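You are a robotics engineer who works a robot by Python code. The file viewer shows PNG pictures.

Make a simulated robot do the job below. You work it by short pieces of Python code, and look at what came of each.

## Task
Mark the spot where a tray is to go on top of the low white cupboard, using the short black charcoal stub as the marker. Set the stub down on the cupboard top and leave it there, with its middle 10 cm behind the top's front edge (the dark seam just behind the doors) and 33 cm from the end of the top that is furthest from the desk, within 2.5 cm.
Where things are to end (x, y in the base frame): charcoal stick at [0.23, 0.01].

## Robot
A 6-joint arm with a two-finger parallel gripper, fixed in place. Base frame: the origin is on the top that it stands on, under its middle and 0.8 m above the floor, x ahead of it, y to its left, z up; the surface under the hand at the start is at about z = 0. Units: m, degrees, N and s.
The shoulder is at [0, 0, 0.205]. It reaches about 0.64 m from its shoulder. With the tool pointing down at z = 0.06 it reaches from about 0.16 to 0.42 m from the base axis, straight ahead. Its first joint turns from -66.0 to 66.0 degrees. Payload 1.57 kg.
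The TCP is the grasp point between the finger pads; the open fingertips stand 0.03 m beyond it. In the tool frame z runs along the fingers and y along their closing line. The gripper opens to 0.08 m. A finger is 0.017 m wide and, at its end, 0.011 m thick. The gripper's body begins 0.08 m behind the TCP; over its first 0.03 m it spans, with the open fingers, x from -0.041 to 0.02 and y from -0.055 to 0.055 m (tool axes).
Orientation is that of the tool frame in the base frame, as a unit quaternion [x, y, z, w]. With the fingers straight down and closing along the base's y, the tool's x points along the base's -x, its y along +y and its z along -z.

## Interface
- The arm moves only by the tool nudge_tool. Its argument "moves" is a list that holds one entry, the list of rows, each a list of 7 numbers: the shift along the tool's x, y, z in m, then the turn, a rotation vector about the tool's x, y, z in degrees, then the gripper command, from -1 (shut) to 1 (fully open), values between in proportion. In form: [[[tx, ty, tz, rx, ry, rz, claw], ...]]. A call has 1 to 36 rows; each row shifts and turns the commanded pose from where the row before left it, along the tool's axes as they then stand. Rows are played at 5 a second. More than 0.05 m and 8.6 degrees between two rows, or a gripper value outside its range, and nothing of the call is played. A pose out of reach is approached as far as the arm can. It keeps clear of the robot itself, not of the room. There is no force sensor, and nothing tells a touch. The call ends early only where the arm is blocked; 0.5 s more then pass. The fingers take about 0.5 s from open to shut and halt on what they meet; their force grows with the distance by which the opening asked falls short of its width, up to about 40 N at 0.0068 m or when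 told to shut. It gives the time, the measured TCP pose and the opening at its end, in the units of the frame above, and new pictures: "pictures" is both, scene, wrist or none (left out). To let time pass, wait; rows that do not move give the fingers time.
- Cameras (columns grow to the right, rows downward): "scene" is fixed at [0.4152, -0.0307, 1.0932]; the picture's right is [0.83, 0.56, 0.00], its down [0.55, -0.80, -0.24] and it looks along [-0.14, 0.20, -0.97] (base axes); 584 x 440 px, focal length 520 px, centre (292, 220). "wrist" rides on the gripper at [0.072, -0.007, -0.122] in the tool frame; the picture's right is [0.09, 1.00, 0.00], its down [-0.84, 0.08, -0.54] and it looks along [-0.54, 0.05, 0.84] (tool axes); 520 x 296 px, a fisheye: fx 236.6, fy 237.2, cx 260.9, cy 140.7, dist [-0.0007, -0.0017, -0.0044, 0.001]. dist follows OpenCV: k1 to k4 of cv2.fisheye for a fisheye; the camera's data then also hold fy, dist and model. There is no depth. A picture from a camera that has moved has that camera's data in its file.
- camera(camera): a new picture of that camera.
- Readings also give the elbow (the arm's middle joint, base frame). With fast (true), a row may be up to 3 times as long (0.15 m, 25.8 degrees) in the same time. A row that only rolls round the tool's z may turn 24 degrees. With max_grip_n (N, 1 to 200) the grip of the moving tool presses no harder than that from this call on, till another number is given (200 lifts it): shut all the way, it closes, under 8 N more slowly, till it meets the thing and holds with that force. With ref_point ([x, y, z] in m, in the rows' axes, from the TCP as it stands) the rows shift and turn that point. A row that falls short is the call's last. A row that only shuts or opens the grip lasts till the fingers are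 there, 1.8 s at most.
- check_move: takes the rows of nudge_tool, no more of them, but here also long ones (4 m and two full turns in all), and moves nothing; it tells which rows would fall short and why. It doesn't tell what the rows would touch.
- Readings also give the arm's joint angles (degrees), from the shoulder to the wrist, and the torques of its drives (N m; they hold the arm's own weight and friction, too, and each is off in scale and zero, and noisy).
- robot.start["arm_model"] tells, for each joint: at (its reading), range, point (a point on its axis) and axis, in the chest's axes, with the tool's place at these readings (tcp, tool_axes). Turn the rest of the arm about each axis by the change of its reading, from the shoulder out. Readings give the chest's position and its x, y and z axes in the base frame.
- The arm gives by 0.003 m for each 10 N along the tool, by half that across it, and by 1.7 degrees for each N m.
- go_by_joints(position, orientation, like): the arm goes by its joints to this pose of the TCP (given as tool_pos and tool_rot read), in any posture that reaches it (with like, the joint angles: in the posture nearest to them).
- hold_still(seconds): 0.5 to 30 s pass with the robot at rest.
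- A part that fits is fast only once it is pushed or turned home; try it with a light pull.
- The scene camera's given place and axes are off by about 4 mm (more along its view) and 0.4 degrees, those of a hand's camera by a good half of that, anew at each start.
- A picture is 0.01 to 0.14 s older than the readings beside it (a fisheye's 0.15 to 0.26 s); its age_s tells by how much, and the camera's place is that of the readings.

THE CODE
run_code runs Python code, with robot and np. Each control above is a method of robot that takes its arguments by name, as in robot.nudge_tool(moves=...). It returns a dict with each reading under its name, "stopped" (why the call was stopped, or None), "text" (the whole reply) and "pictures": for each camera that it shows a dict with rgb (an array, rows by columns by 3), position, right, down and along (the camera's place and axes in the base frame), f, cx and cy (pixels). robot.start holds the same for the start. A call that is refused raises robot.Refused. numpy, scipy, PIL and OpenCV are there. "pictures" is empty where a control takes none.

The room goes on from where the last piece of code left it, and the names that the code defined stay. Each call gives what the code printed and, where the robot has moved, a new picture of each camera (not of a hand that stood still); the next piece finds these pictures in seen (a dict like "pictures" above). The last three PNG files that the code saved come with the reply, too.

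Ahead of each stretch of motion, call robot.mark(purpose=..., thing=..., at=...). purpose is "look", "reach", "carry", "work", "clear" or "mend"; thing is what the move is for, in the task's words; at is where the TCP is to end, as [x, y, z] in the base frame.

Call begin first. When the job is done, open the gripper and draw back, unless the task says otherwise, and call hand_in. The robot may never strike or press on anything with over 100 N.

Request:
begin()

```text
The code runs in /workdir/runs/start0.
time: 0.0
tool_pos: [0.1741, 0.2196, 0.22]
tool_rot: [0.001, 1.0, 0.001, 0.001]
finger_gap: 0.0803
joint angles: [-59.8, 15.4, 0.0, 76.9, 0.0, 87.6, 59.9]
joint torques: [-0.19, -4.55, -0.54, -2.04, -0.43, 0.05, -0.07]
elbow: [0.0412, 0.074, 0.4173]
chest position: [-0.0005, -0.0008, 0.2046]
chest axes: [[1.0, 0.0, 0.0], [0.0, 1.0, 0.0], [0.0, 0.0, 1.0]]
at 0 s; pictures: scene, wrist
```

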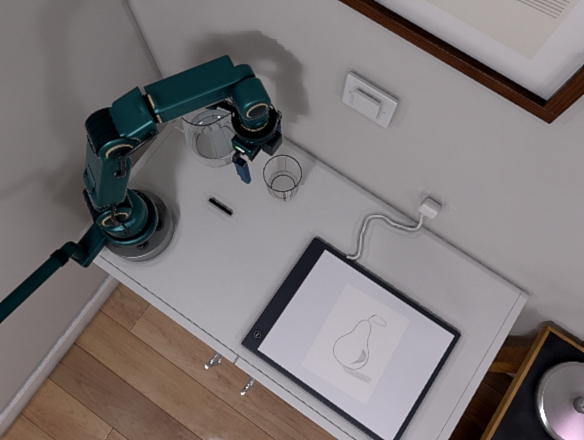

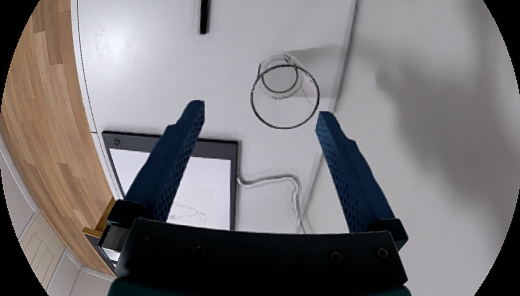

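```python
import numpy as np, cv2
from PIL import Image
s=robot.start
for k,v in s.items():
    if k!='pictures': print(k,v)
for c,p in s['pictures'].items():
    print(c,{k:v for k,v in p.items() if k!='rgb'})
im=Image.fromarray(s['pictures']['scene']['rgb']); im.resize((584*3,440*3),Image.LANCZOS).save('scene.png')
im=Image.fromarray(s['pictures']['wrist']['rgb']); im.resize((520*3,296*3),Image.LANCZOS).save('wrist.png')
```

```text
stopped None
text time: 0.0
tool_pos: [0.1741, 0.2196, 0.22]
tool_rot: [0.001, 1.0, 0.001, 0.001]
finger_gap: 0.0803
joint angles: [-59.8, 15.4, 0.0, 76.9, 0.0, 87.6, 59.9]
joint torques: [-0.19, -4.55, -0.54, -2.04, -0.43, 0.05, -0.07]
elbow: [0.0412, 0.074, 0.4173]
chest position: [-0.0005, -0.0008, 0.2046]
chest axes: [[1.0, 0.0, 0.0], [0.0, 1.0, 0.0], [0.0, 0.0, 1.0]]
time 0.0
tool_pos [0.1741, 0.2196, 0.22]
tool_rot [0.001, 1.0, 0.001, 0.001]
finger_gap 0.0803
joint angles [-59.8, 15.4, 0.0, 76.9, 0.0, 87.6, 59.9]
joint torques [-0.19, -4.55, -0.54, -2.04, -0.43, 0.05, -0.07]
elbow [0.0412, 0.074, 0.4173]
chest position [-0.0005, -0.0008, 0.2046]
chest axes [[1.0, 0.0, 0.0], [0.0, 1.0, 0.0], [0.0, 0.0, 1.0]]
arm_model {'at': [-59.81, 15.41, 0.0, 76.88, 0.03, 87.55, 59.87], 'range': [[-64.0, 64.0], [-84.0, 118.0], [0.0, 0.0], [2.0, 147.0], [-164.0, 164.0], [-115.0, 115.0], [-172.0, 172.0]], 'point': [[0.0, 0.0, -0.105], [0.0, 0.0, 0.0], [0.0091, 0.0156, 0.0656], [0.0417, 0.0717, 0.2124], [0.0732, 0.1259, 0.2334], [0.1742, 0.219, 0.2281], [0.1742, 0.2192, 0.1691]], 'axis': [[0.0, 0.0, -1.0], [-0.8644, 0.5028, 0.0], [0.0, 0.0, 0.0], [-0.8644, 0.5028, 0.0], [0.5024, 0.8637, -0.0399], [-0.8644, 0.5028, 0.0005], [0.001, 0.0027, -1.0]], 'slides': [False, False, False, False, False, False, False], 'tcp': [0.1744, 0.2196, 0.0141], 'tool_axes':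 [[-1.0, 0.001, -0.001], [0.001, 1.0, 0.0027], [0.001, 0.0027, -1.0]]}
scene {'position': array([ 0.4152, -0.0307,  1.0932]), 'right': array([0.8259, 0.5639, 0.    ]), 'down': array([ 0.5472, -0.8015, -0.2412]), 'along': array([-0.136 ,  0.1992, -0.9705]), 'f': 519.5, 'cx': 292.0, 'cy': 220.0, 'age_s': 0.099}
wrist {'position': array([0.1015, 0.2113, 0.3418]), 'right': array([-0.0919,  0.9957,  0.0041]), 'down': array([0.8366, 0.075 , 0.5425]), 'along': array([ 0.54  ,  0.0532, -0.84  ]), 'f': 236.6, 'cx': 260.9, 'cy': 140.7, 'fy': 237.2, 'dist': array([-0.0007, -0.0017, -0.0044,  0.001 ]), 'model': 'fisheye', 'age_s': 0.178}
at 0 s; pictures: scene.png, wrist.png
```

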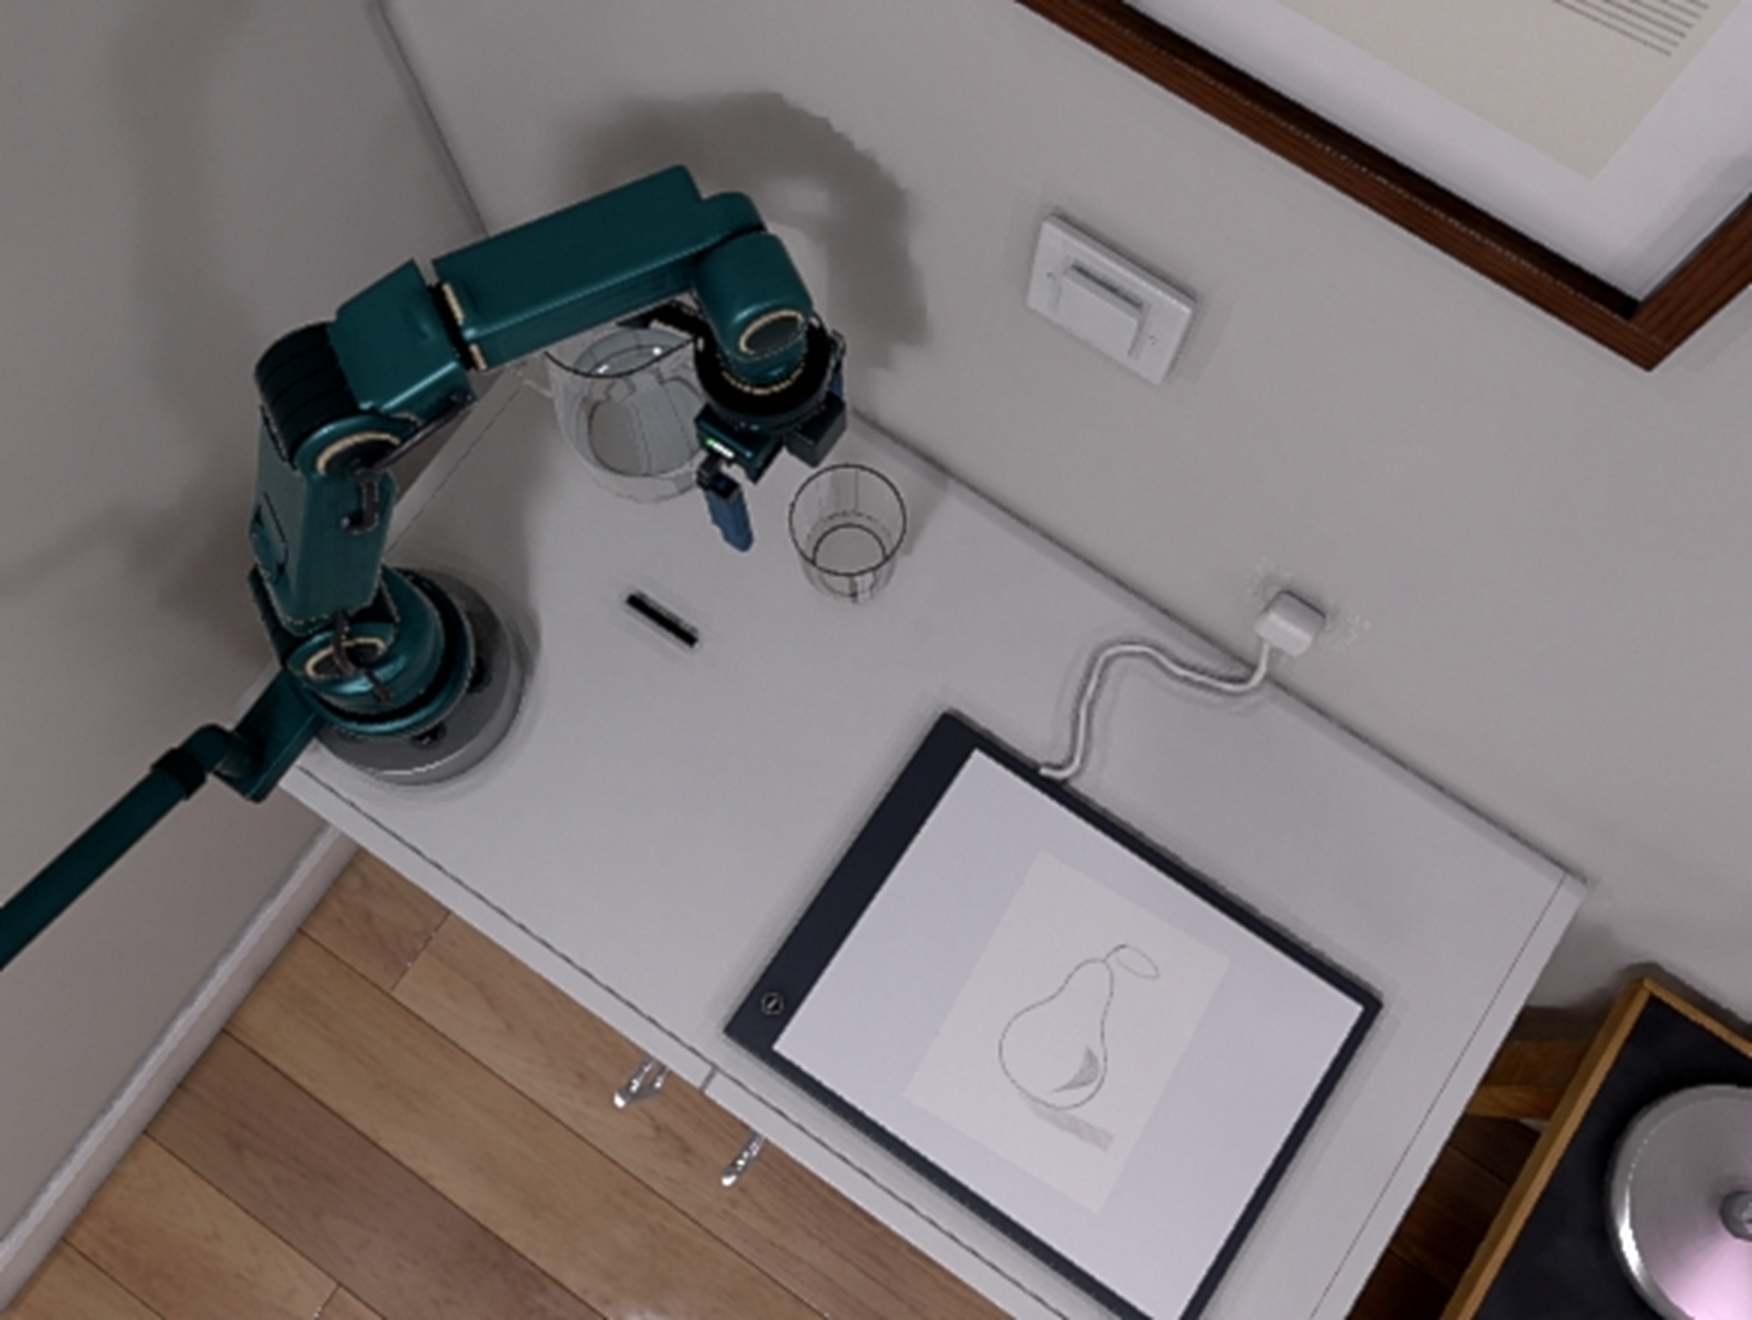

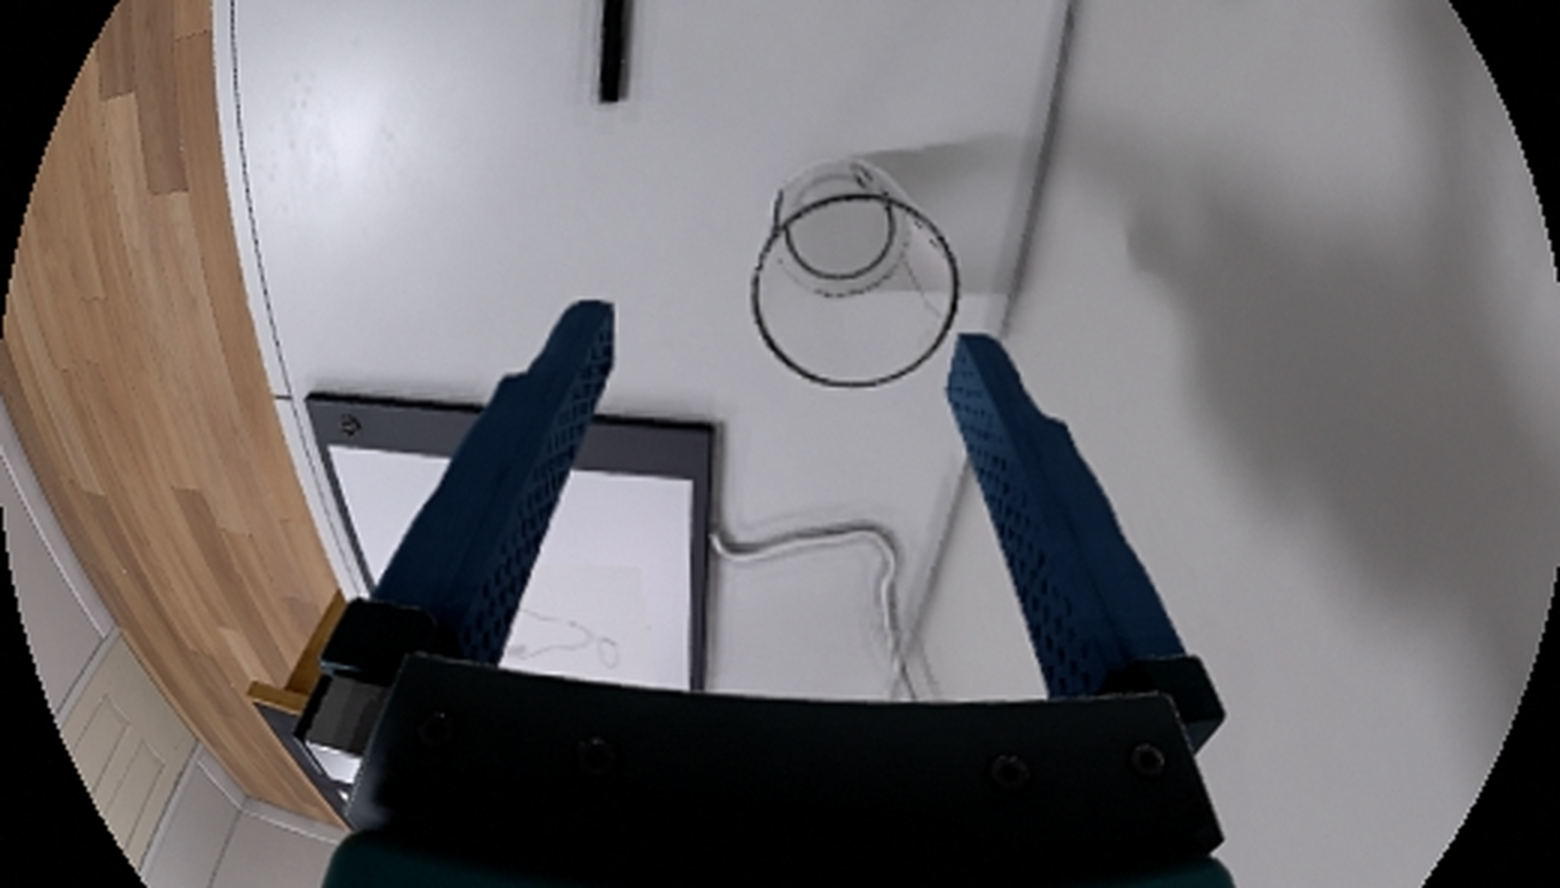

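```python
def ray(p,u,v):
    if p.get('model')=='fisheye':
        K=np.array([[p['f'],0,p['cx']],[0,p['fy'],p['cy']],[0,0,1.]])
        q=cv2.fisheye.undistortPoints(np.array([[[u,v]]],float),K,np.array(p['dist'],float).reshape(4,1))[0,0]
    else: q=np.array([(u-p['cx'])/p['f'],(v-p['cy'])/p['f']])
    return np.array(p['along'])+q[0]*np.array(p['right'])+q[1]*np.array(p['down'])
def bp(p,u,v,z=0):
    d=ray(p,u,v);o=np.array(p['position']);return o+d*(z-o[2])/d[2]
def proj(p,X):
    d=np.array(X,float)-p['position'];c=np.array([d@p['right'],d@p['down'],d@p['along']])
    if p.get('model')=='fisheye':
        K=np.array([[p['f'],0,p['cx']],[0,p['fy'],p['cy']],[0,0,1.]])
        return cv2.fisheye.distortPoints(np.array([[c[:2]/c[2]]]),K,np.array(p['dist'],float).reshape(4,1))[0,0]
    return np.array([p['cx']+p['f']*c[0]/c[2],p['cy']+p['f']*c[1]/c[2]])
S=s['pictures']['scene'];W=s['pictures']['wrist']
def b3(p,u,v,z=0): return bp(p,(u+.5)/3-.5,(v+.5)/3-.5,z).round(4)
for n,(u,v) in dict(st1=(631,598),st2=(695,640),seam1=(300,765),seam2=(715,1067),seam3=(1060,1315),fr1=(280,785),leftseam1=(520,385),leftseam2=(400,530),leftedge=(240,712),backR=(1585,882),rs=(1565,875),back=(860,412),rfront=(1350,1315),pad1=(725,1030),pad2=(948,710),glass=(850,560),jug=(640,440)).items():
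    print(n,b3(S,u,v), b3(S,u,v,0.005))
for n,(u,v) in dict(st=(610,100),st0=(616,0),seam=(235,60),seam2=(290,398),pad1=(308,397),pad2=(715,425),glass=(840,228),back=(1070,10)).items():
    print(n,b3(W,u,v), b3(W,u,v,0.005))
im=Image.fromarray(S['rgb'])
im.crop((60,100,220,300)).resize((160*7,200*7),Image.BICUBIC).save('a.png')
im.crop((195,185,245,225)).resize((50*20,40*20),Image.BICUBIC).save('b.png')
# top-down
xs=np.arange(-0.2,0.9,0.001);ys=np.arange(0.5,-0.25,-0.001)
XX,YY=np.meshgrid(xs,ys);P=np.stack([XX,YY,0*XX],-1)-S['position']
zz=P@S['along'];mu=(S['cx']+S['f']*(P@S['right'])/zz).astype('f4');mv=(S['cy']+S['f']*(P@S['down'])/zz).astype('f4')
td=cv2.remap(S['rgb'],mu,mv,cv2.INTER_CUBIC).copy()
for x in np.arange(-0.2,0.9,0.1):
    cv2.putText(td,'%.1f'%x,(int((x+.2)*1000),740),0,0.5,(255,255,0));
    for y in np.arange(-0.2,0.5,0.1): cv2.circle(td,(int(round((x+.2)*1000)),int(round((.5-y)*1000))),1,(255,0,0),-1)
Image.fromarray(td).resize((1650,1125)).save('td.png')
```

```text
st1 [0.0869 0.1315 0.    ] [0.0884 0.1308 0.005 ]
st2 [0.1442 0.1322 0.    ] [0.1454 0.1315 0.005 ]
seam1 [-0.0338 -0.1006  0.    ] [-0.0318 -0.1003  0.005 ]
seam2 [ 0.3313 -0.1029  0.    ] [ 0.3317 -0.1025  0.005 ]
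seam3 [ 0.6096 -0.103   0.    ] [ 0.6087 -0.1027  0.005 ]
fr1 [-0.0364 -0.1197  0.    ] [-0.0343 -0.1193  0.005 ]
leftseam1 [-0.0821  0.2191 -0.    ] [-0.0799  0.2179  0.005 ]
leftseam2 [-0.085   0.0774  0.    ] [-0.0827  0.0769  0.005 ]
leftedge [-0.0939 -0.095   0.    ] [-0.0916 -0.0947  0.005 ]
backR [0.7599 0.3411 0.    ] [0.7583 0.3394 0.005 ]
rs [0.746  0.3376 0.    ] [0.7445 0.3359 0.005 ]
back [0.1426 0.346  0.    ] [0.1438 0.3442 0.005 ]
rfront [0.7664 0.004  0.    ] [0.7648 0.0038 0.005 ]
pad1 [ 0.3227 -0.0792  0.    ] [ 0.3231 -0.079   0.005 ]
pad2 [0.3245 0.1925 0.    ] [0.3249 0.1915 0.005 ]
glass [0.2025 0.2456 0.    ] [0.2035 0.2444 0.005 ]
jug [0.0192 0.2345 0.    ] [0.021  0.2332 0.005 ]
st [0.1467 0.1338 0.    ] [0.146  0.1349 0.005 ]
st0 [0.0976 0.1347 0.    ] [0.0976 0.1358 0.005 ]
seam [ 0.1083 -0.0952  0.    ] [ 0.1082 -0.0907  0.005 ]
seam2 [ 0.3308 -0.0976  0.    ] [ 0.3275 -0.093   0.005 ]
pad1 [ 0.3289 -0.0808 -0.    ] [ 0.3255 -0.0765  0.005 ]
pad2 [0.3261 0.1937 0.    ] [0.3228 0.1939 0.005 ]
glass [0.2037 0.2503 0.    ] [0.2022 0.2497 0.005 ]
back [0.0755 0.3477 0.    ] [0.0759 0.3457 0.005 ]
at 0 s; pictures: a.png, b.png, td.png
```

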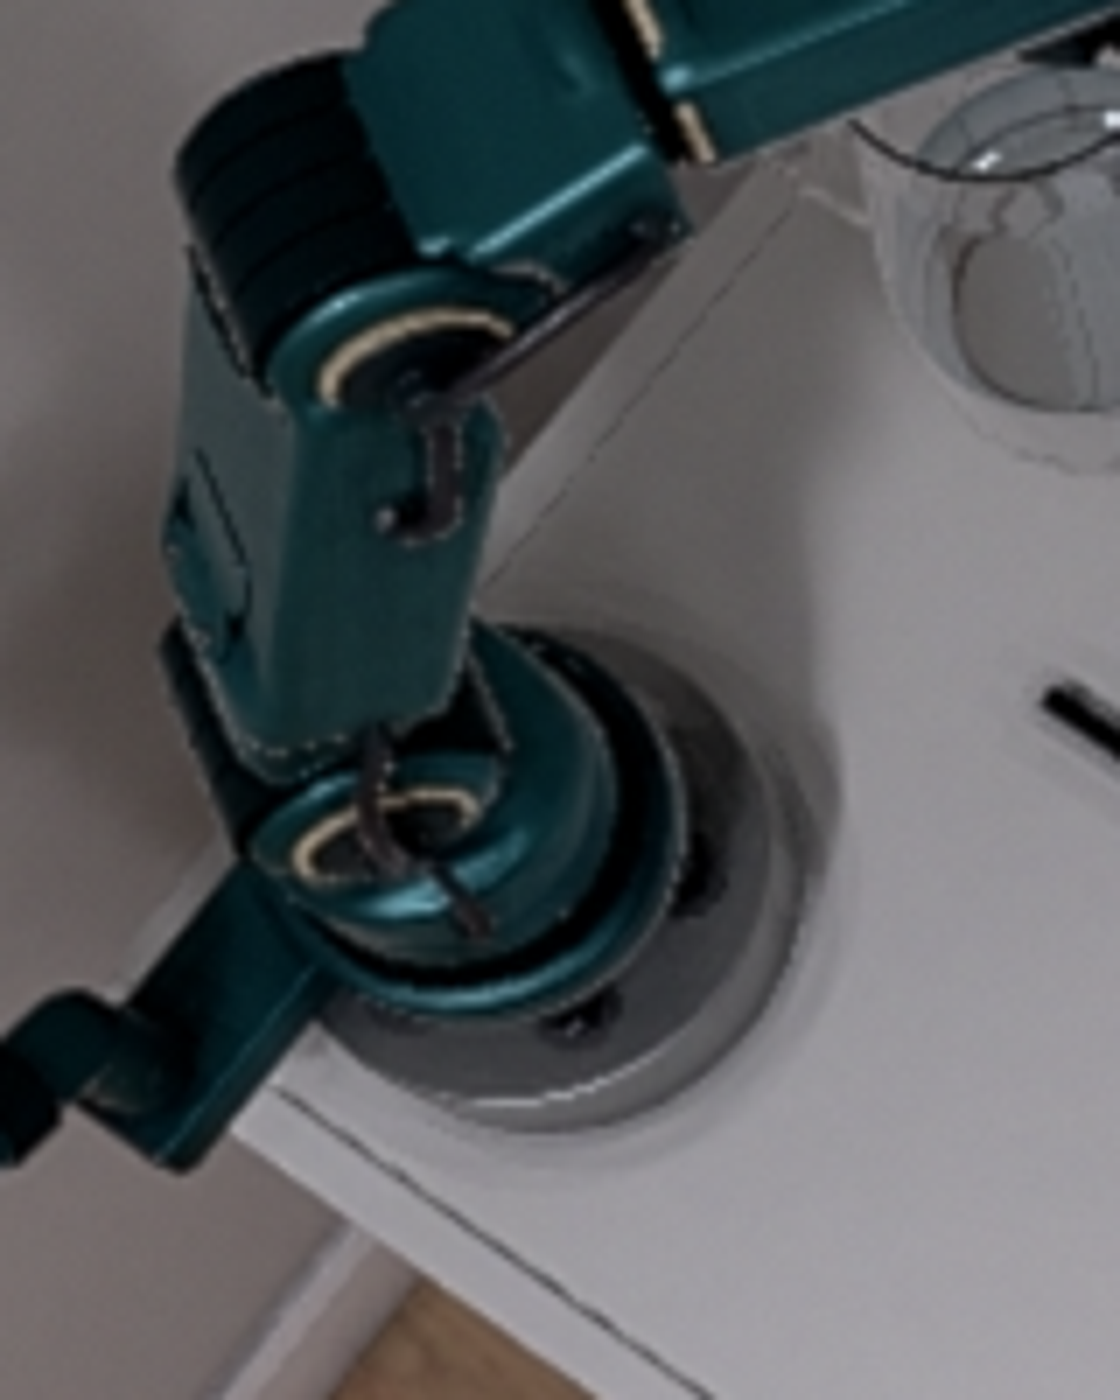

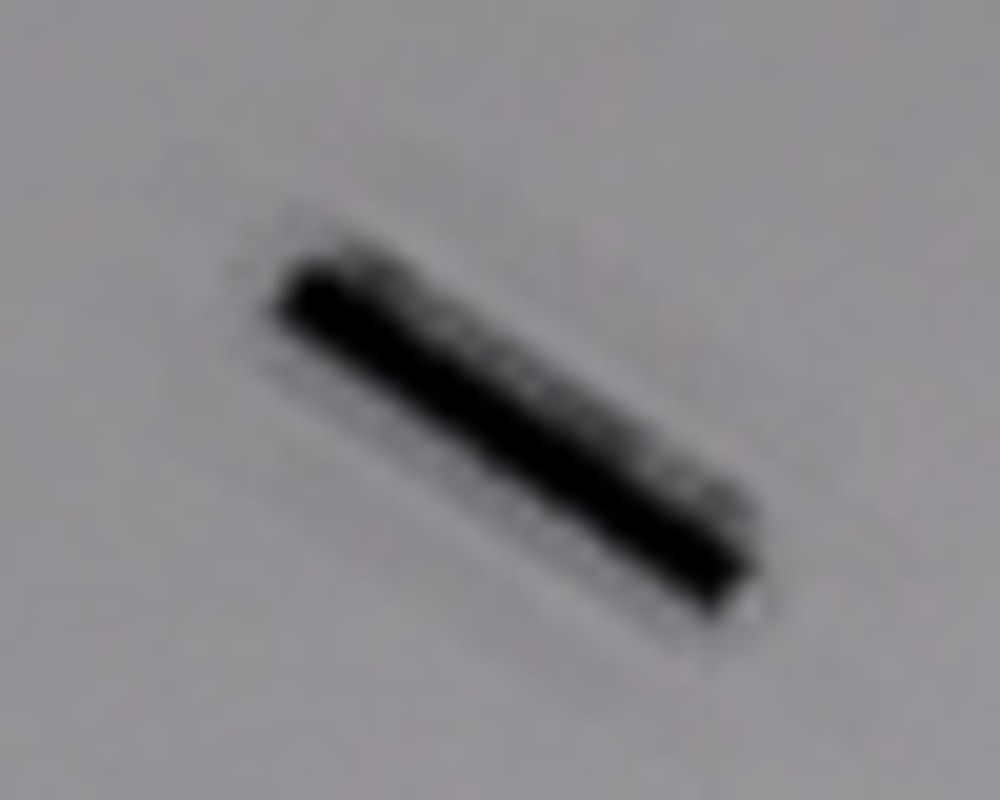

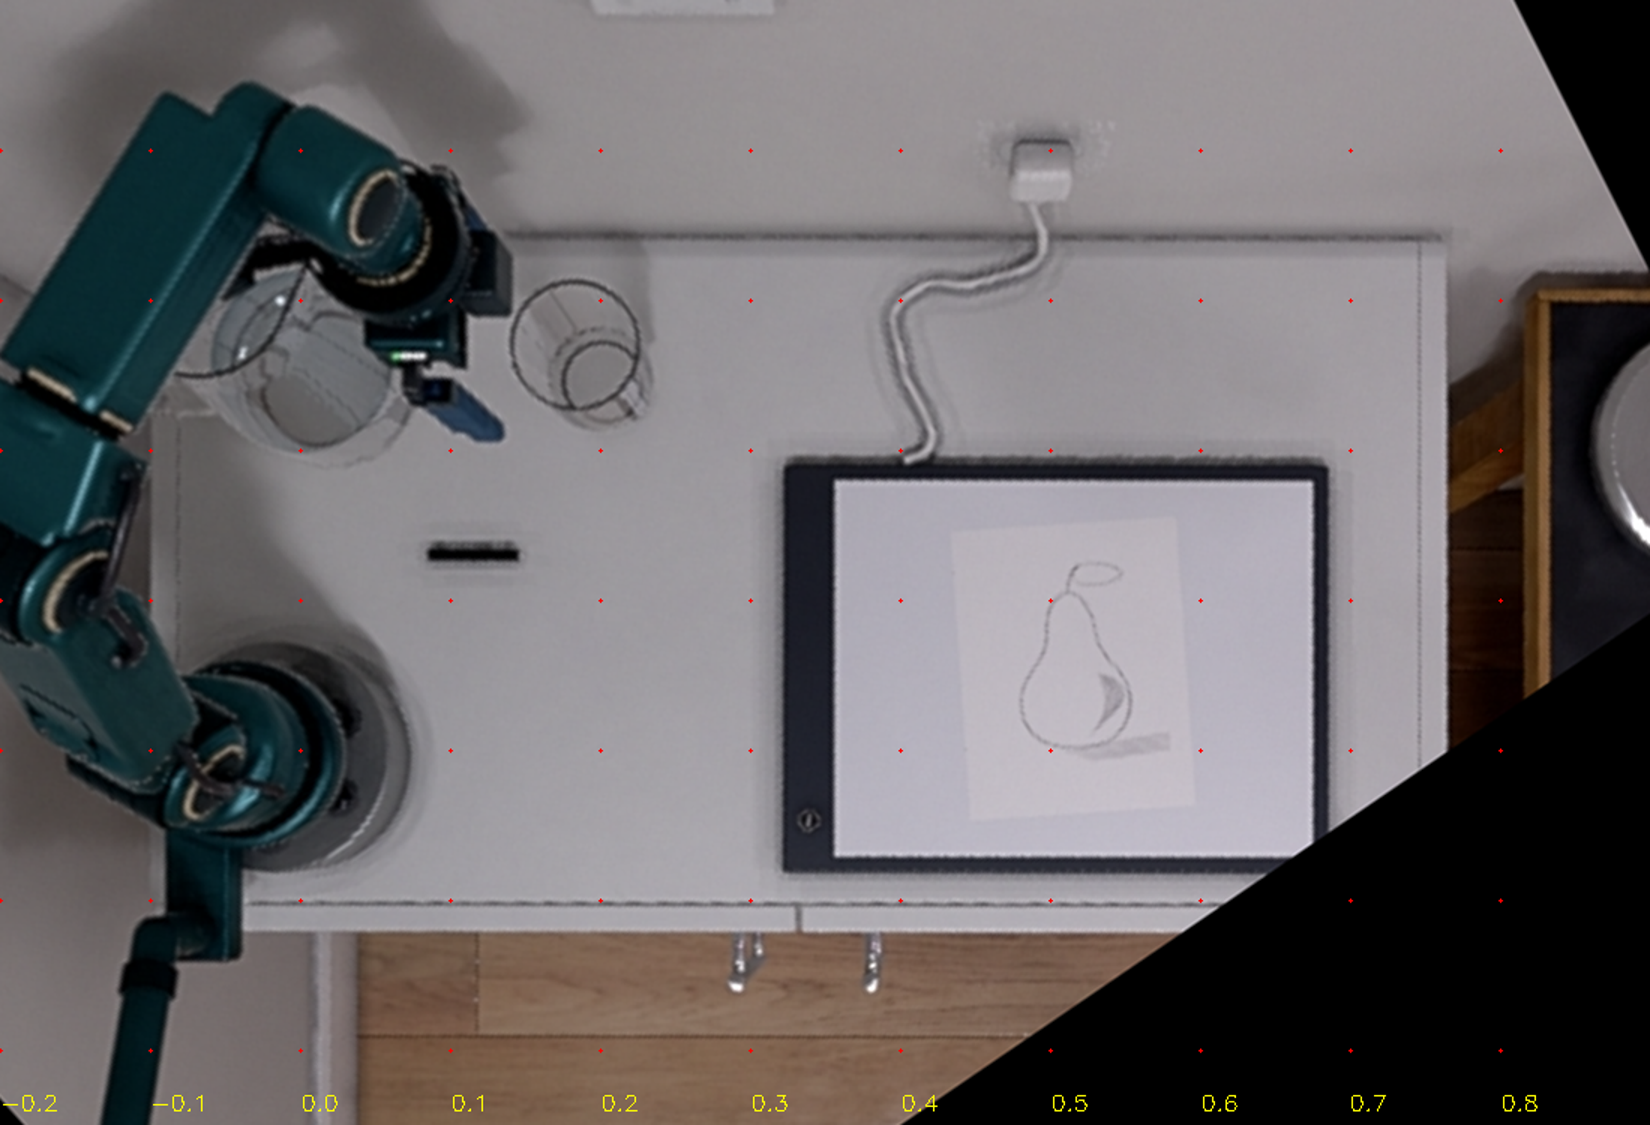

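```python
from scipy.spatial.transform import Rotation as Rot
Rdown=Rot.from_quat([0,1,0,0])
def claw(g): return float(np.clip(-1+2*g/0.08,-1,1))
def bez(P,n):
    P=np.array(P,float);from math import comb
    t=np.linspace(0,1,400);k=len(P)-1
    C=sum(comb(k,i)*(t**i*(1-t)**(k-i))[:,None]*P[i] for i in range(k+1))
    L=np.r_[0,np.cumsum(np.linalg.norm(np.diff(C,axis=0),axis=1))]
    u=np.arange(1,n+1)/n; e=(1-np.cos(np.pi*u))/2
    return np.stack([np.interp(e*L[-1],L,C[:,j]) for j in range(3)],1),e
def mkrows(p0,R0,pts,Rs,cl):
    rows=[];p=np.array(p0,float);R=R0
    for q,Rn,c in zip(pts,Rs,cl):
        rows.append([*map(float,R.inv().apply(q-p)),*map(float,np.degrees((R.inv()*Rn).as_rotvec())),float(c)]);p=q;R=Rn
    return rows
p0=np.array(s['tool_pos']);R0=Rot.from_quat(s['tool_rot'])
pts,e=bez([p0,[0.135,0.16,0.205],[0.117,0.133,0.16],[0.117,0.133,0.08]],9)
rows1=mkrows(p0,R0,pts,[Rdown]*9,1+(claw(0.035)-1)*e)
print(np.round(rows1,4))
r=robot.check_move(moves=[rows1+[[0,0,0.048,0,0,0,-0.1],[0,0,-0.04,0,0,0,-1],[-0.114,-0.128,0,0,0,0,-1],[0,0,0.04,0,0,0,-1]]]);print(r['text'])
im=S['rgb'][80:220,160:320].copy();k=8
im=cv2.resize(im,None,fx=k,fy=k,interpolation=cv2.INTER_CUBIC)
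Image.fromarray(im).save('a.png')
def circ(c,r,z,col):
    for a in np.linspace(0,6.28,40):
        u=proj(S,[c[0]+r*np.cos(a),c[1]+r*np.sin(a),z]);cv2.circle(im,(int((u[0]-160+.5)*k),int((u[1]-80+.5)*k)),2,col,-1)
circ((0.02,0.24),0.055,0.175,(255,0,0));circ((0.02,0.24),0.062,0.04,(0,255,0));circ((0.203,0.248),0.039,0.09,(255,0,0))
Image.fromarray(im).save('b.png')
```

```text
[[ 3.100e-03 -4.700e-03  1.300e-03  1.146e-01  1.146e-01 -1.146e-01
   9.661e-01]
 [ 8.800e-03 -1.340e-02  4.600e-03  0.000e+00  0.000e+00  0.000e+00
   8.684e-01]
 [ 1.280e-02 -1.950e-02  1.040e-02  0.000e+00  0.000e+00  0.000e+00
   7.188e-01]
 [ 1.370e-02 -2.070e-02  1.900e-02  0.000e+00  0.000e+00  0.000e+00
   5.352e-01]
 [ 1.040e-02 -1.580e-02  2.730e-02  0.000e+00  0.000e+00  0.000e+00
   3.398e-01]
 [ 5.600e-03 -8.500e-03  2.960e-02  0.000e+00  0.000e+00  0.000e+00
   1.563e-01]
 [ 2.100e-03 -3.200e-03  2.530e-02  0.000e+00  0.000e+00  0.000e+00
   6.600e-03]
 [ 5.000e-04 -7.000e-04  1.670e-02  0.000e+00  0.000e+00  0.000e+00
  -9.110e-02]
 [ 0.000e+00 -0.000e+00  5.800e-03  0.000e+00  0.000e+00  0.000e+00
  -1.250e-01]]
every row is in reach
at 0 s; pictures: scene, wrist, a.png, b.png
```

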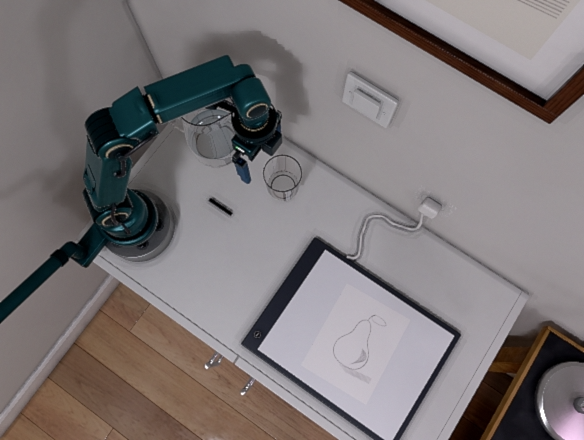

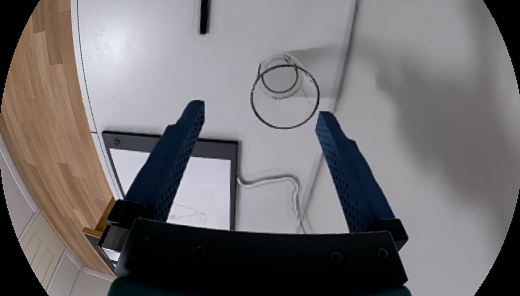

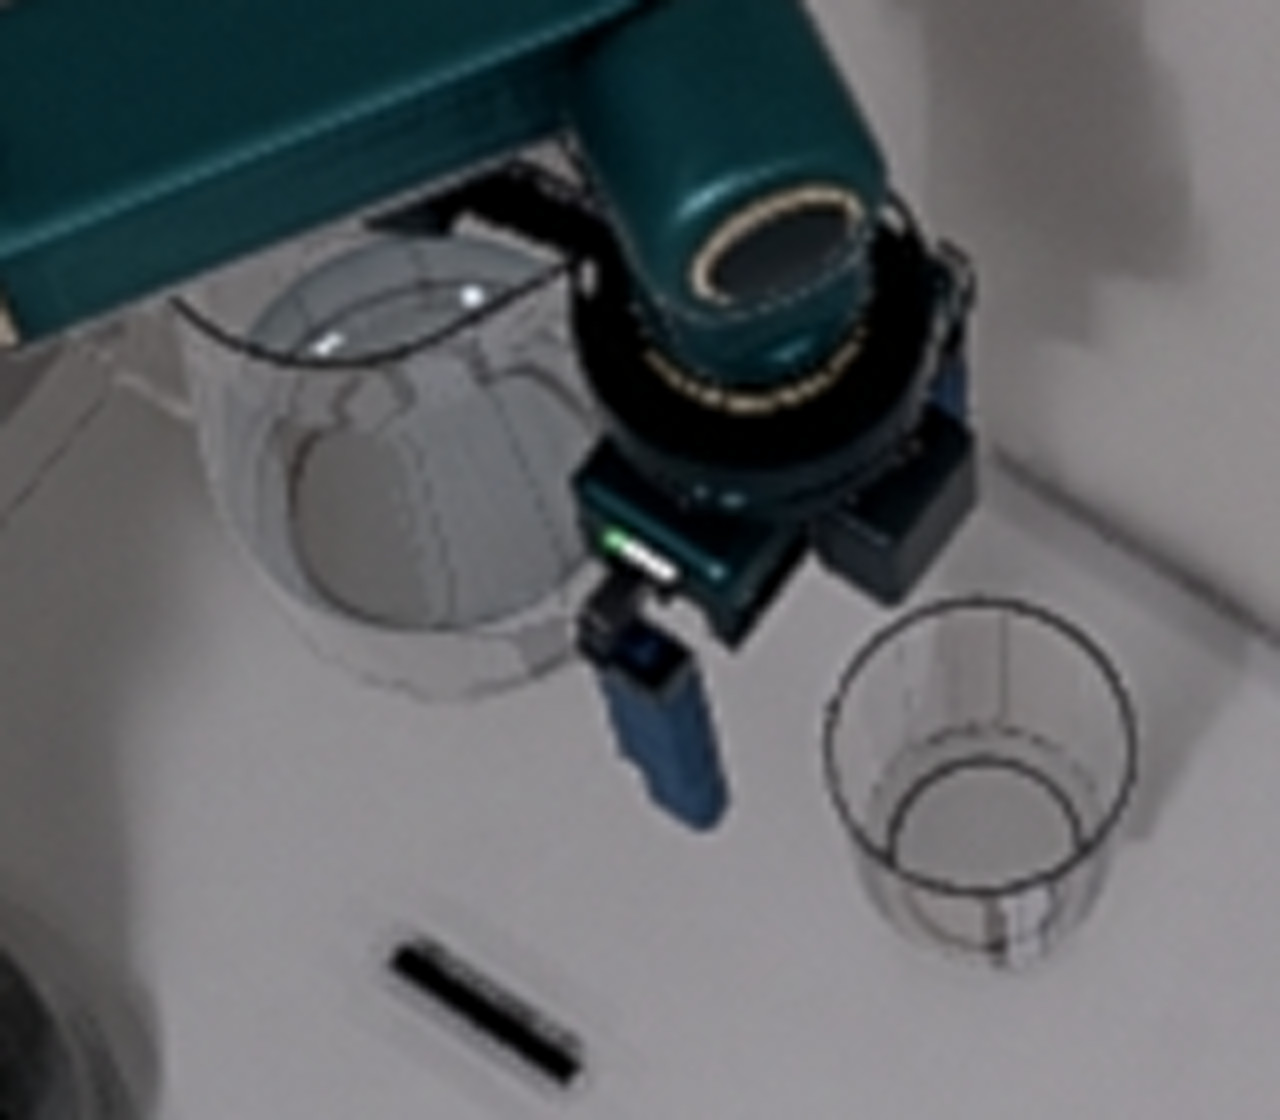

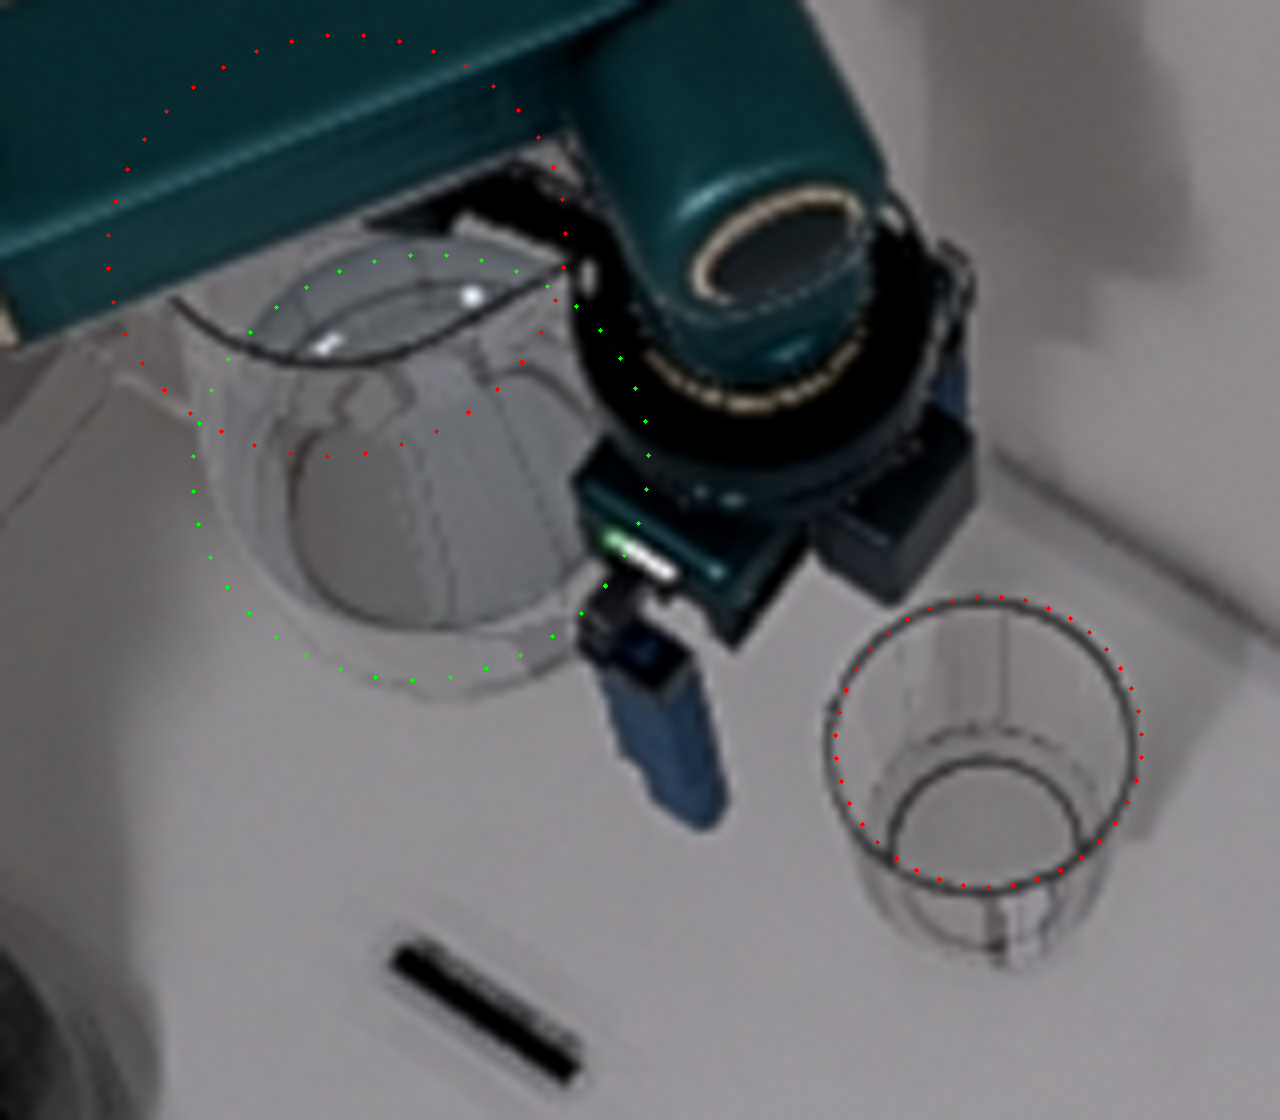

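```python
robot.mark(purpose="reach",thing="charcoal stub",at=[0.117,0.133,0.032])
r1=robot.nudge_tool(moves=[rows1],max_grip_n=10,pictures="both");print(r1['text'])
W1=robot.camera(camera='wrist')['pictures']['wrist'];S1=r1['pictures']['scene']
print({k:v for k,v in W1.items() if k!='rgb'})
Image.fromarray(W1['rgb']).resize((520*3,296*3),Image.LANCZOS).save('wrist.png')
Image.fromarray(S1['rgb'][60:280,100:340]).resize((240*5,220*5),Image.LANCZOS).save('scene.png')
```

```text
time: 2.5
tool_pos: [0.1171, 0.132, 0.0795]
tool_rot: [0.0, 1.0, 0.002, -0.001]
finger_gap: 0.047
joint angles: [-61.7, 2.7, 0.0, 139.2, 0.3, 38.0, 61.5]
joint torques: [-0.02, -2.89, -0.58, -1.33, -0.26, -0.05, -0.07]
elbow: [0.0155, 0.0286, 0.4293]
joints allow a turn about the tool's z of: [110.0, -230.0]
chest position: [-0.0005, -0.0008, 0.2046]
chest axes: [[1.0, 0.0, 0.0], [0.0, 1.0, 0.0], [0.0, 0.0, 1.0]]
{'position': array([0.0449, 0.1252, 0.2013]), 'right': array([-0.0912,  0.9958,  0.0051]), 'down': array([0.8376, 0.0739, 0.5413]), 'along': array([ 0.5386,  0.0536, -0.8409]), 'f': 236.6, 'cx': 260.9, 'cy': 140.7, 'fy': 237.2, 'dist': array([-0.0007, -0.0017, -0.0044,  0.001 ]), 'model': 'fisheye', 'age_s': 0.197}
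at 3 s; pictures: scene, wrist, wrist.png, scene.png
```

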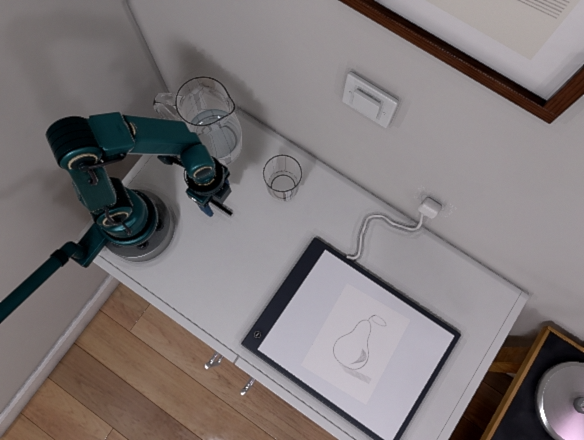

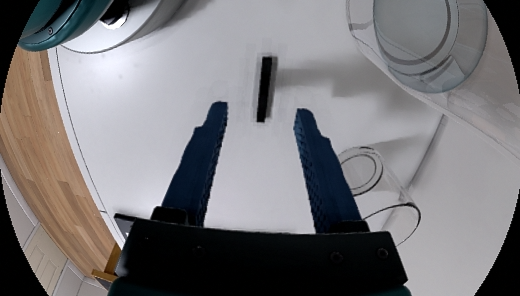

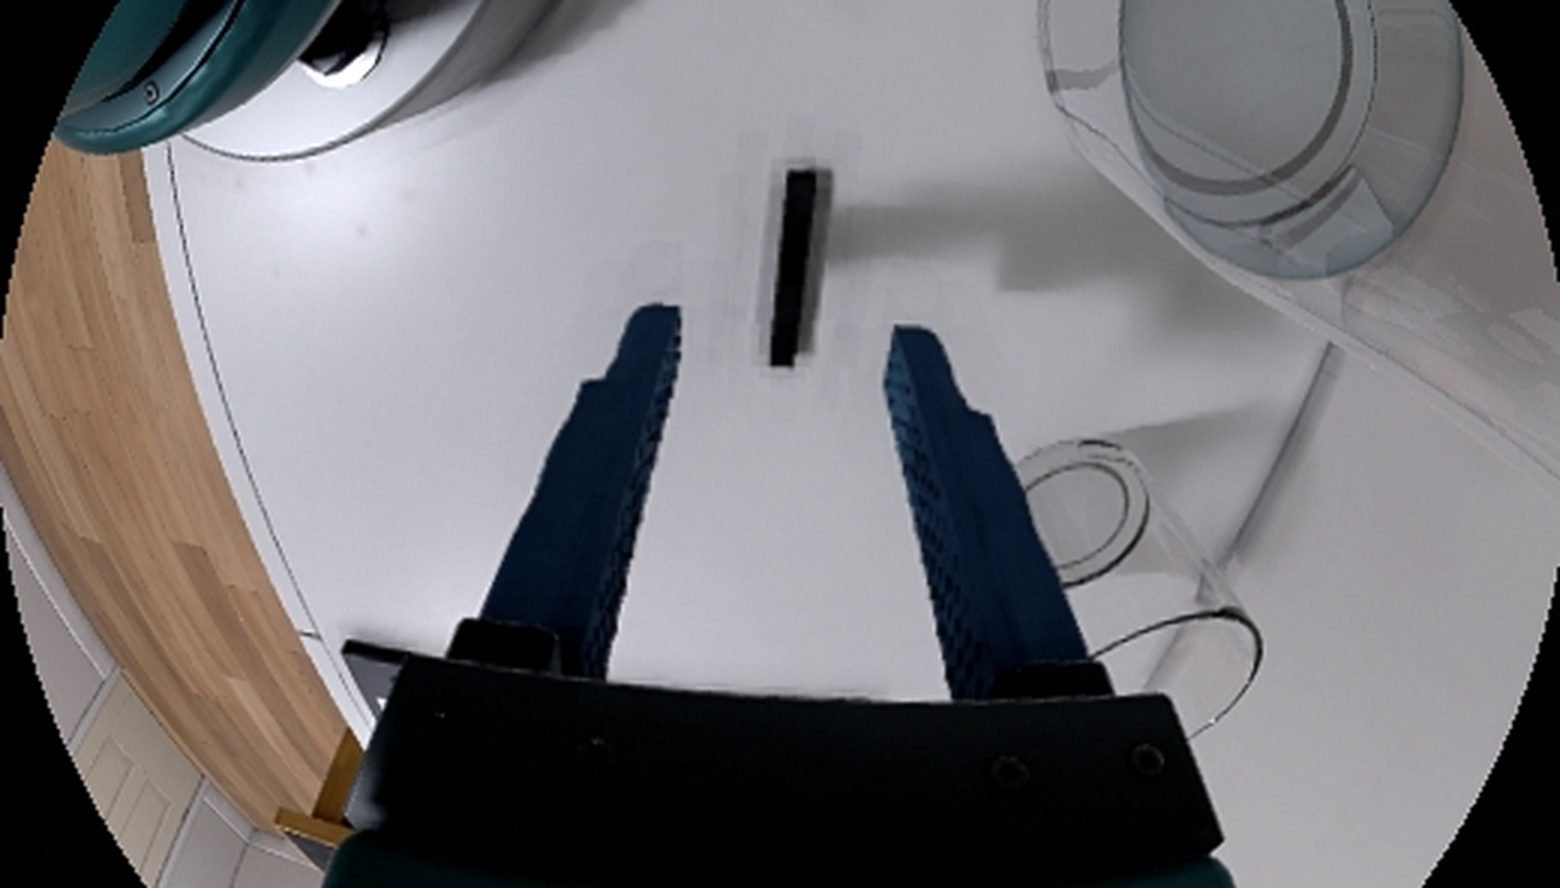

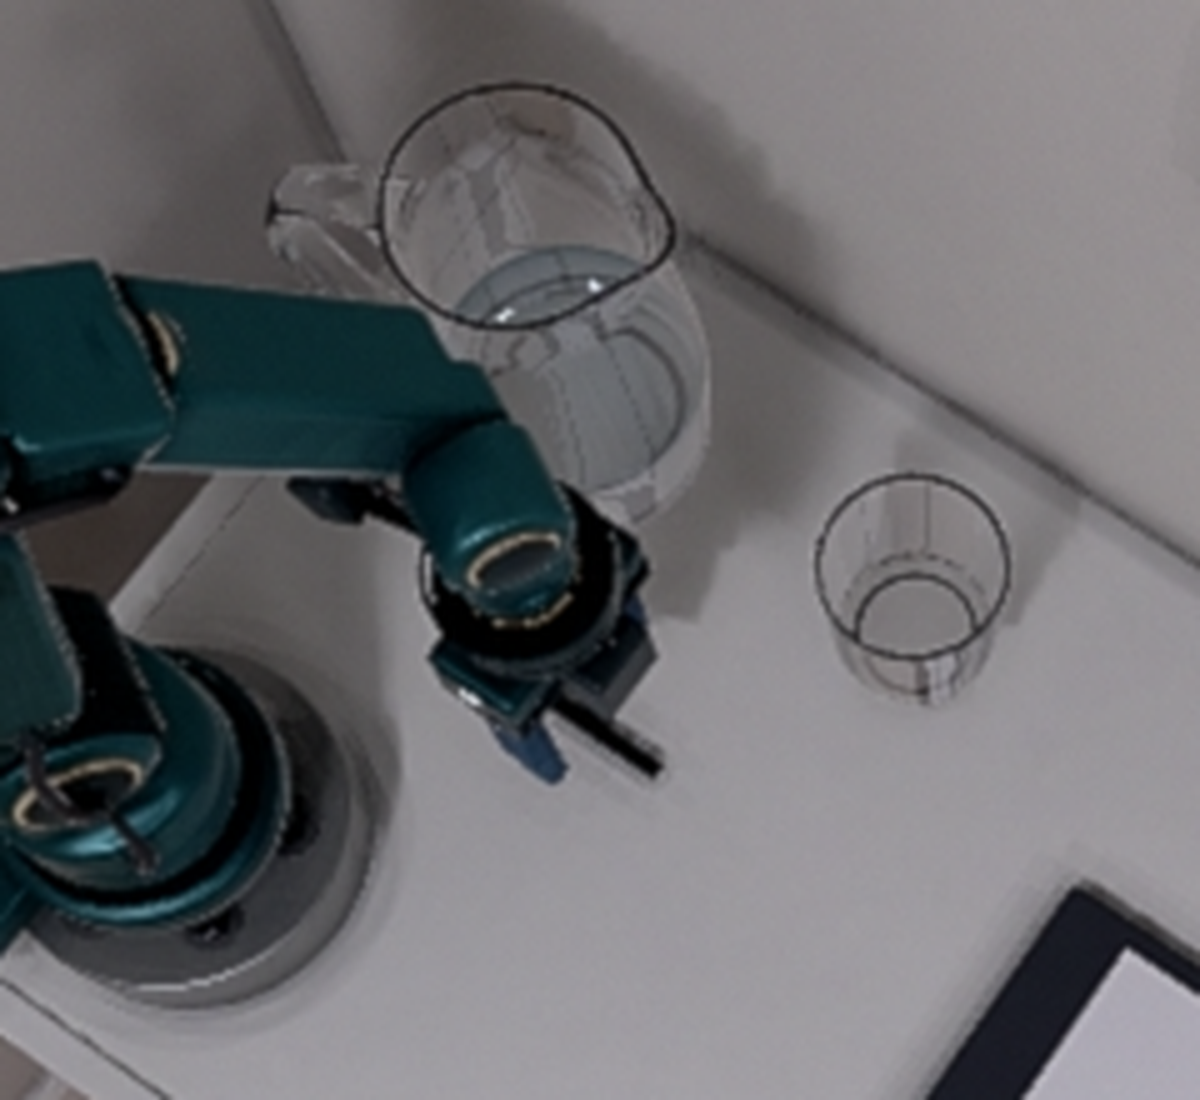

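```python
rr=robot.camera(camera='wrist');print(rr['text']);W1=rr['pictures']['wrist']
for n,(u,v) in dict(a=(787,171),b=(816,171),c=(770,365),d=(794,366),seam=(180,220),seam2=(318,637),pad=(345,645)).items():
    print(n,b3(W1,u,v), b3(W1,u,v,0.008))
def tip(p,r,u,v,x):
    R=Rot.from_quat(r['tool_rot']);o=R.inv().apply(p['position']-np.array(r['tool_pos']));d=R.inv().apply(ray(p,(u+.5)/3-.5,(v+.5)/3-.5))
    return (o+d*(x-o[0])/d[0]).round(4)
for x in (0.0085,0.006,0.004):
    print(x,tip(W,s,612,303,x),tip(W,s,960,335,x),tip(W1,r1,679,307,x),tip(W1,r1,894,326,x))
# triangulate the stub's far end from both wrist views and the scene
def tri(L):
    A=np.zeros((3,3));b=np.zeros(3)
    for p,u,v in L:
        d=ray(p,(u+.5)/3-.5,(v+.5)/3-.5);d/=np.linalg.norm(d);M=np.eye(3)-np.outer(d,d);A+=M;b+=M@p['position']
    return np.linalg.solve(A,b).round(4)
print(tri([(W,610,101),(W1,782,366)]), tri([(W,290,398),(W1,318,637)]))
Image.fromarray(W1['rgb'][40:140,200:330]).resize((1300,1000),Image.BICUBIC).save('a.png')
```

```text
taken
a [0.0889 0.1312 0.    ] [0.0872 0.131  0.008 ]
b [0.0881 0.1394 0.    ] [0.0864 0.1389 0.008 ]
c [0.152  0.1316 0.    ] [0.1478 0.1314 0.008 ]
d [0.1517 0.1393 0.    ] [0.1475 0.1388 0.008 ]
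seam [ 0.1037 -0.0954  0.    ] [ 0.1014 -0.0866  0.008 ]
seam2 [ 0.3311 -0.0982  0.    ] [ 0.3197 -0.0893  0.008 ]
pad [ 0.3329 -0.0807  0.    ] [ 0.3215 -0.0725  0.008 ]
0.0085 [ 0.0085 -0.0403  0.0216] [0.0085 0.0382 0.0204] [ 0.0085 -0.0235  0.0219] [0.0085 0.0244 0.0213]
0.006 [ 0.006  -0.0415  0.0273] [0.006 0.04  0.026] [ 0.006  -0.0242  0.0275] [0.006  0.0256 0.0269]
0.004 [ 0.004  -0.0425  0.0318] [0.004  0.0415 0.0304] [ 0.004  -0.0248  0.032 ] [0.004  0.0266 0.0314]
[0.1462 0.1355 0.0101] [ 0.3309 -0.0978  0.    ]
at 3 s; pictures: a.png
```

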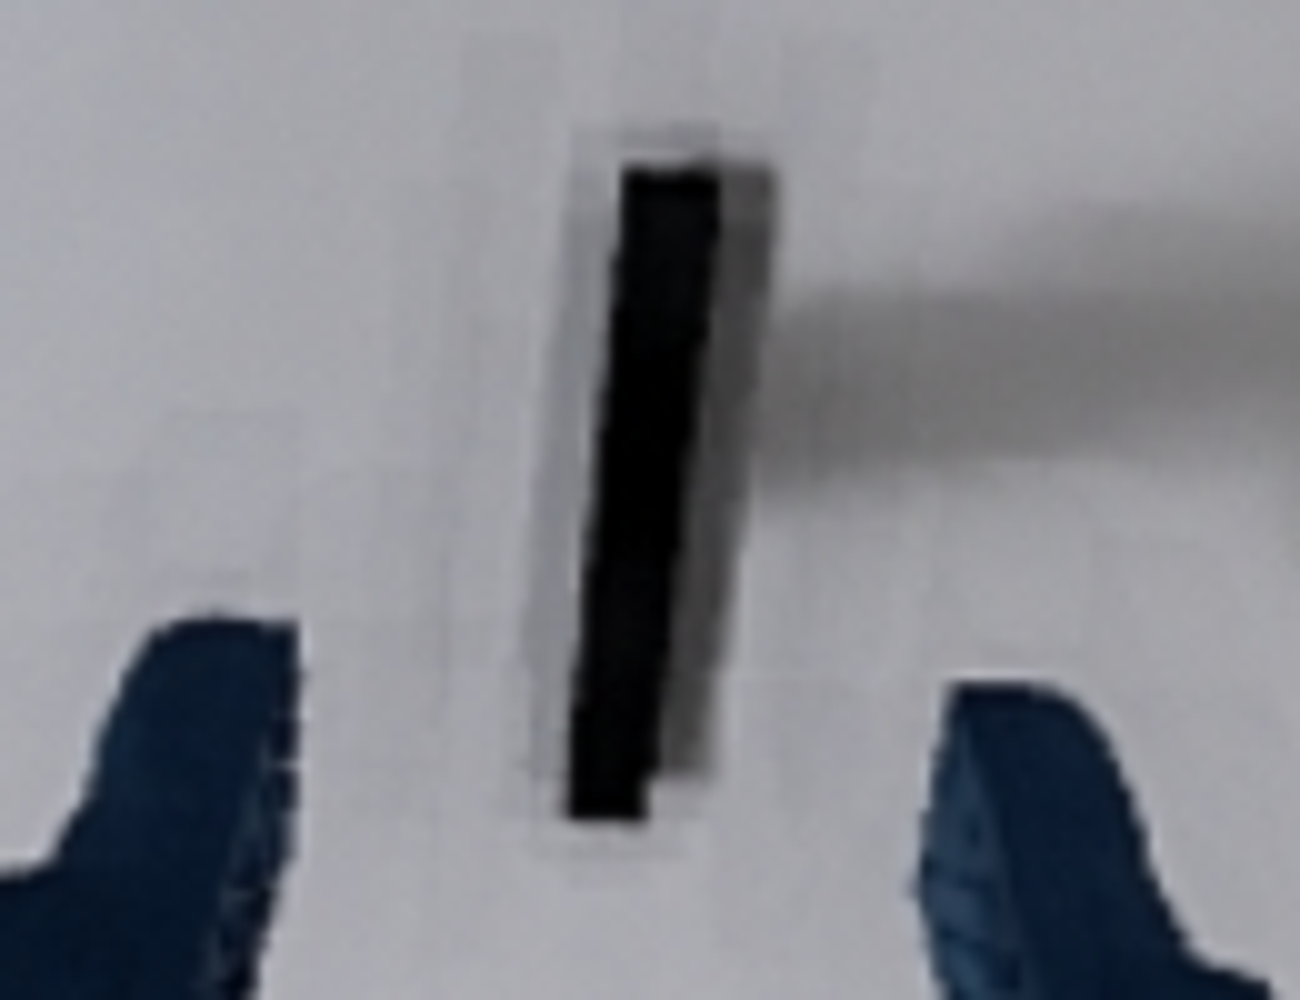

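```python
p0=np.array([0.117,0.133,0.08]);pg=np.array([0.118,0.1358,0.0325])
pts,e=bez([p0,[0.118,0.1358,0.06],pg],5)
rows=mkrows(p0,Rdown,pts,[Rdown]*5,-0.125-0.2*e)+[[0,0,0,0,0,0,-0.325],[0,0,0,0,0,0,-1]]
robot.mark(purpose="reach",thing="charcoal stub",at=[0.118,0.135,0.032])
r2=robot.nudge_tool(moves=[rows],max_grip_n=10,pictures="both");print(r2['text'])
W2=robot.camera(camera='wrist')['pictures']['wrist']
Image.fromarray(W2['rgb']).resize((520*3,296*3),Image.LANCZOS).save('wrist.png')
```

```text
time: 6.1
tool_pos: [0.117, 0.1354, 0.0323]
tool_rot: [0.0, 1.0, 0.002, -0.001]
finger_gap: 0.0071
joint angles: [-61.8, 15.4, 0.0, 143.0, 0.5, 21.5, 61.4]
joint torques: [-0.22, -3.29, -0.54, -0.87, -0.19, 0.05, -0.07]
elbow: [0.0406, 0.0735, 0.417]
joints allow a turn about the tool's z of: [110.0, -230.0]
chest position: [-0.0005, -0.0008, 0.2046]
chest axes: [[1.0, 0.0, 0.0], [0.0, 1.0, 0.0], [0.0, 0.0, 1.0]]
at 6 s; pictures: scene, wrist, wrist.png
```

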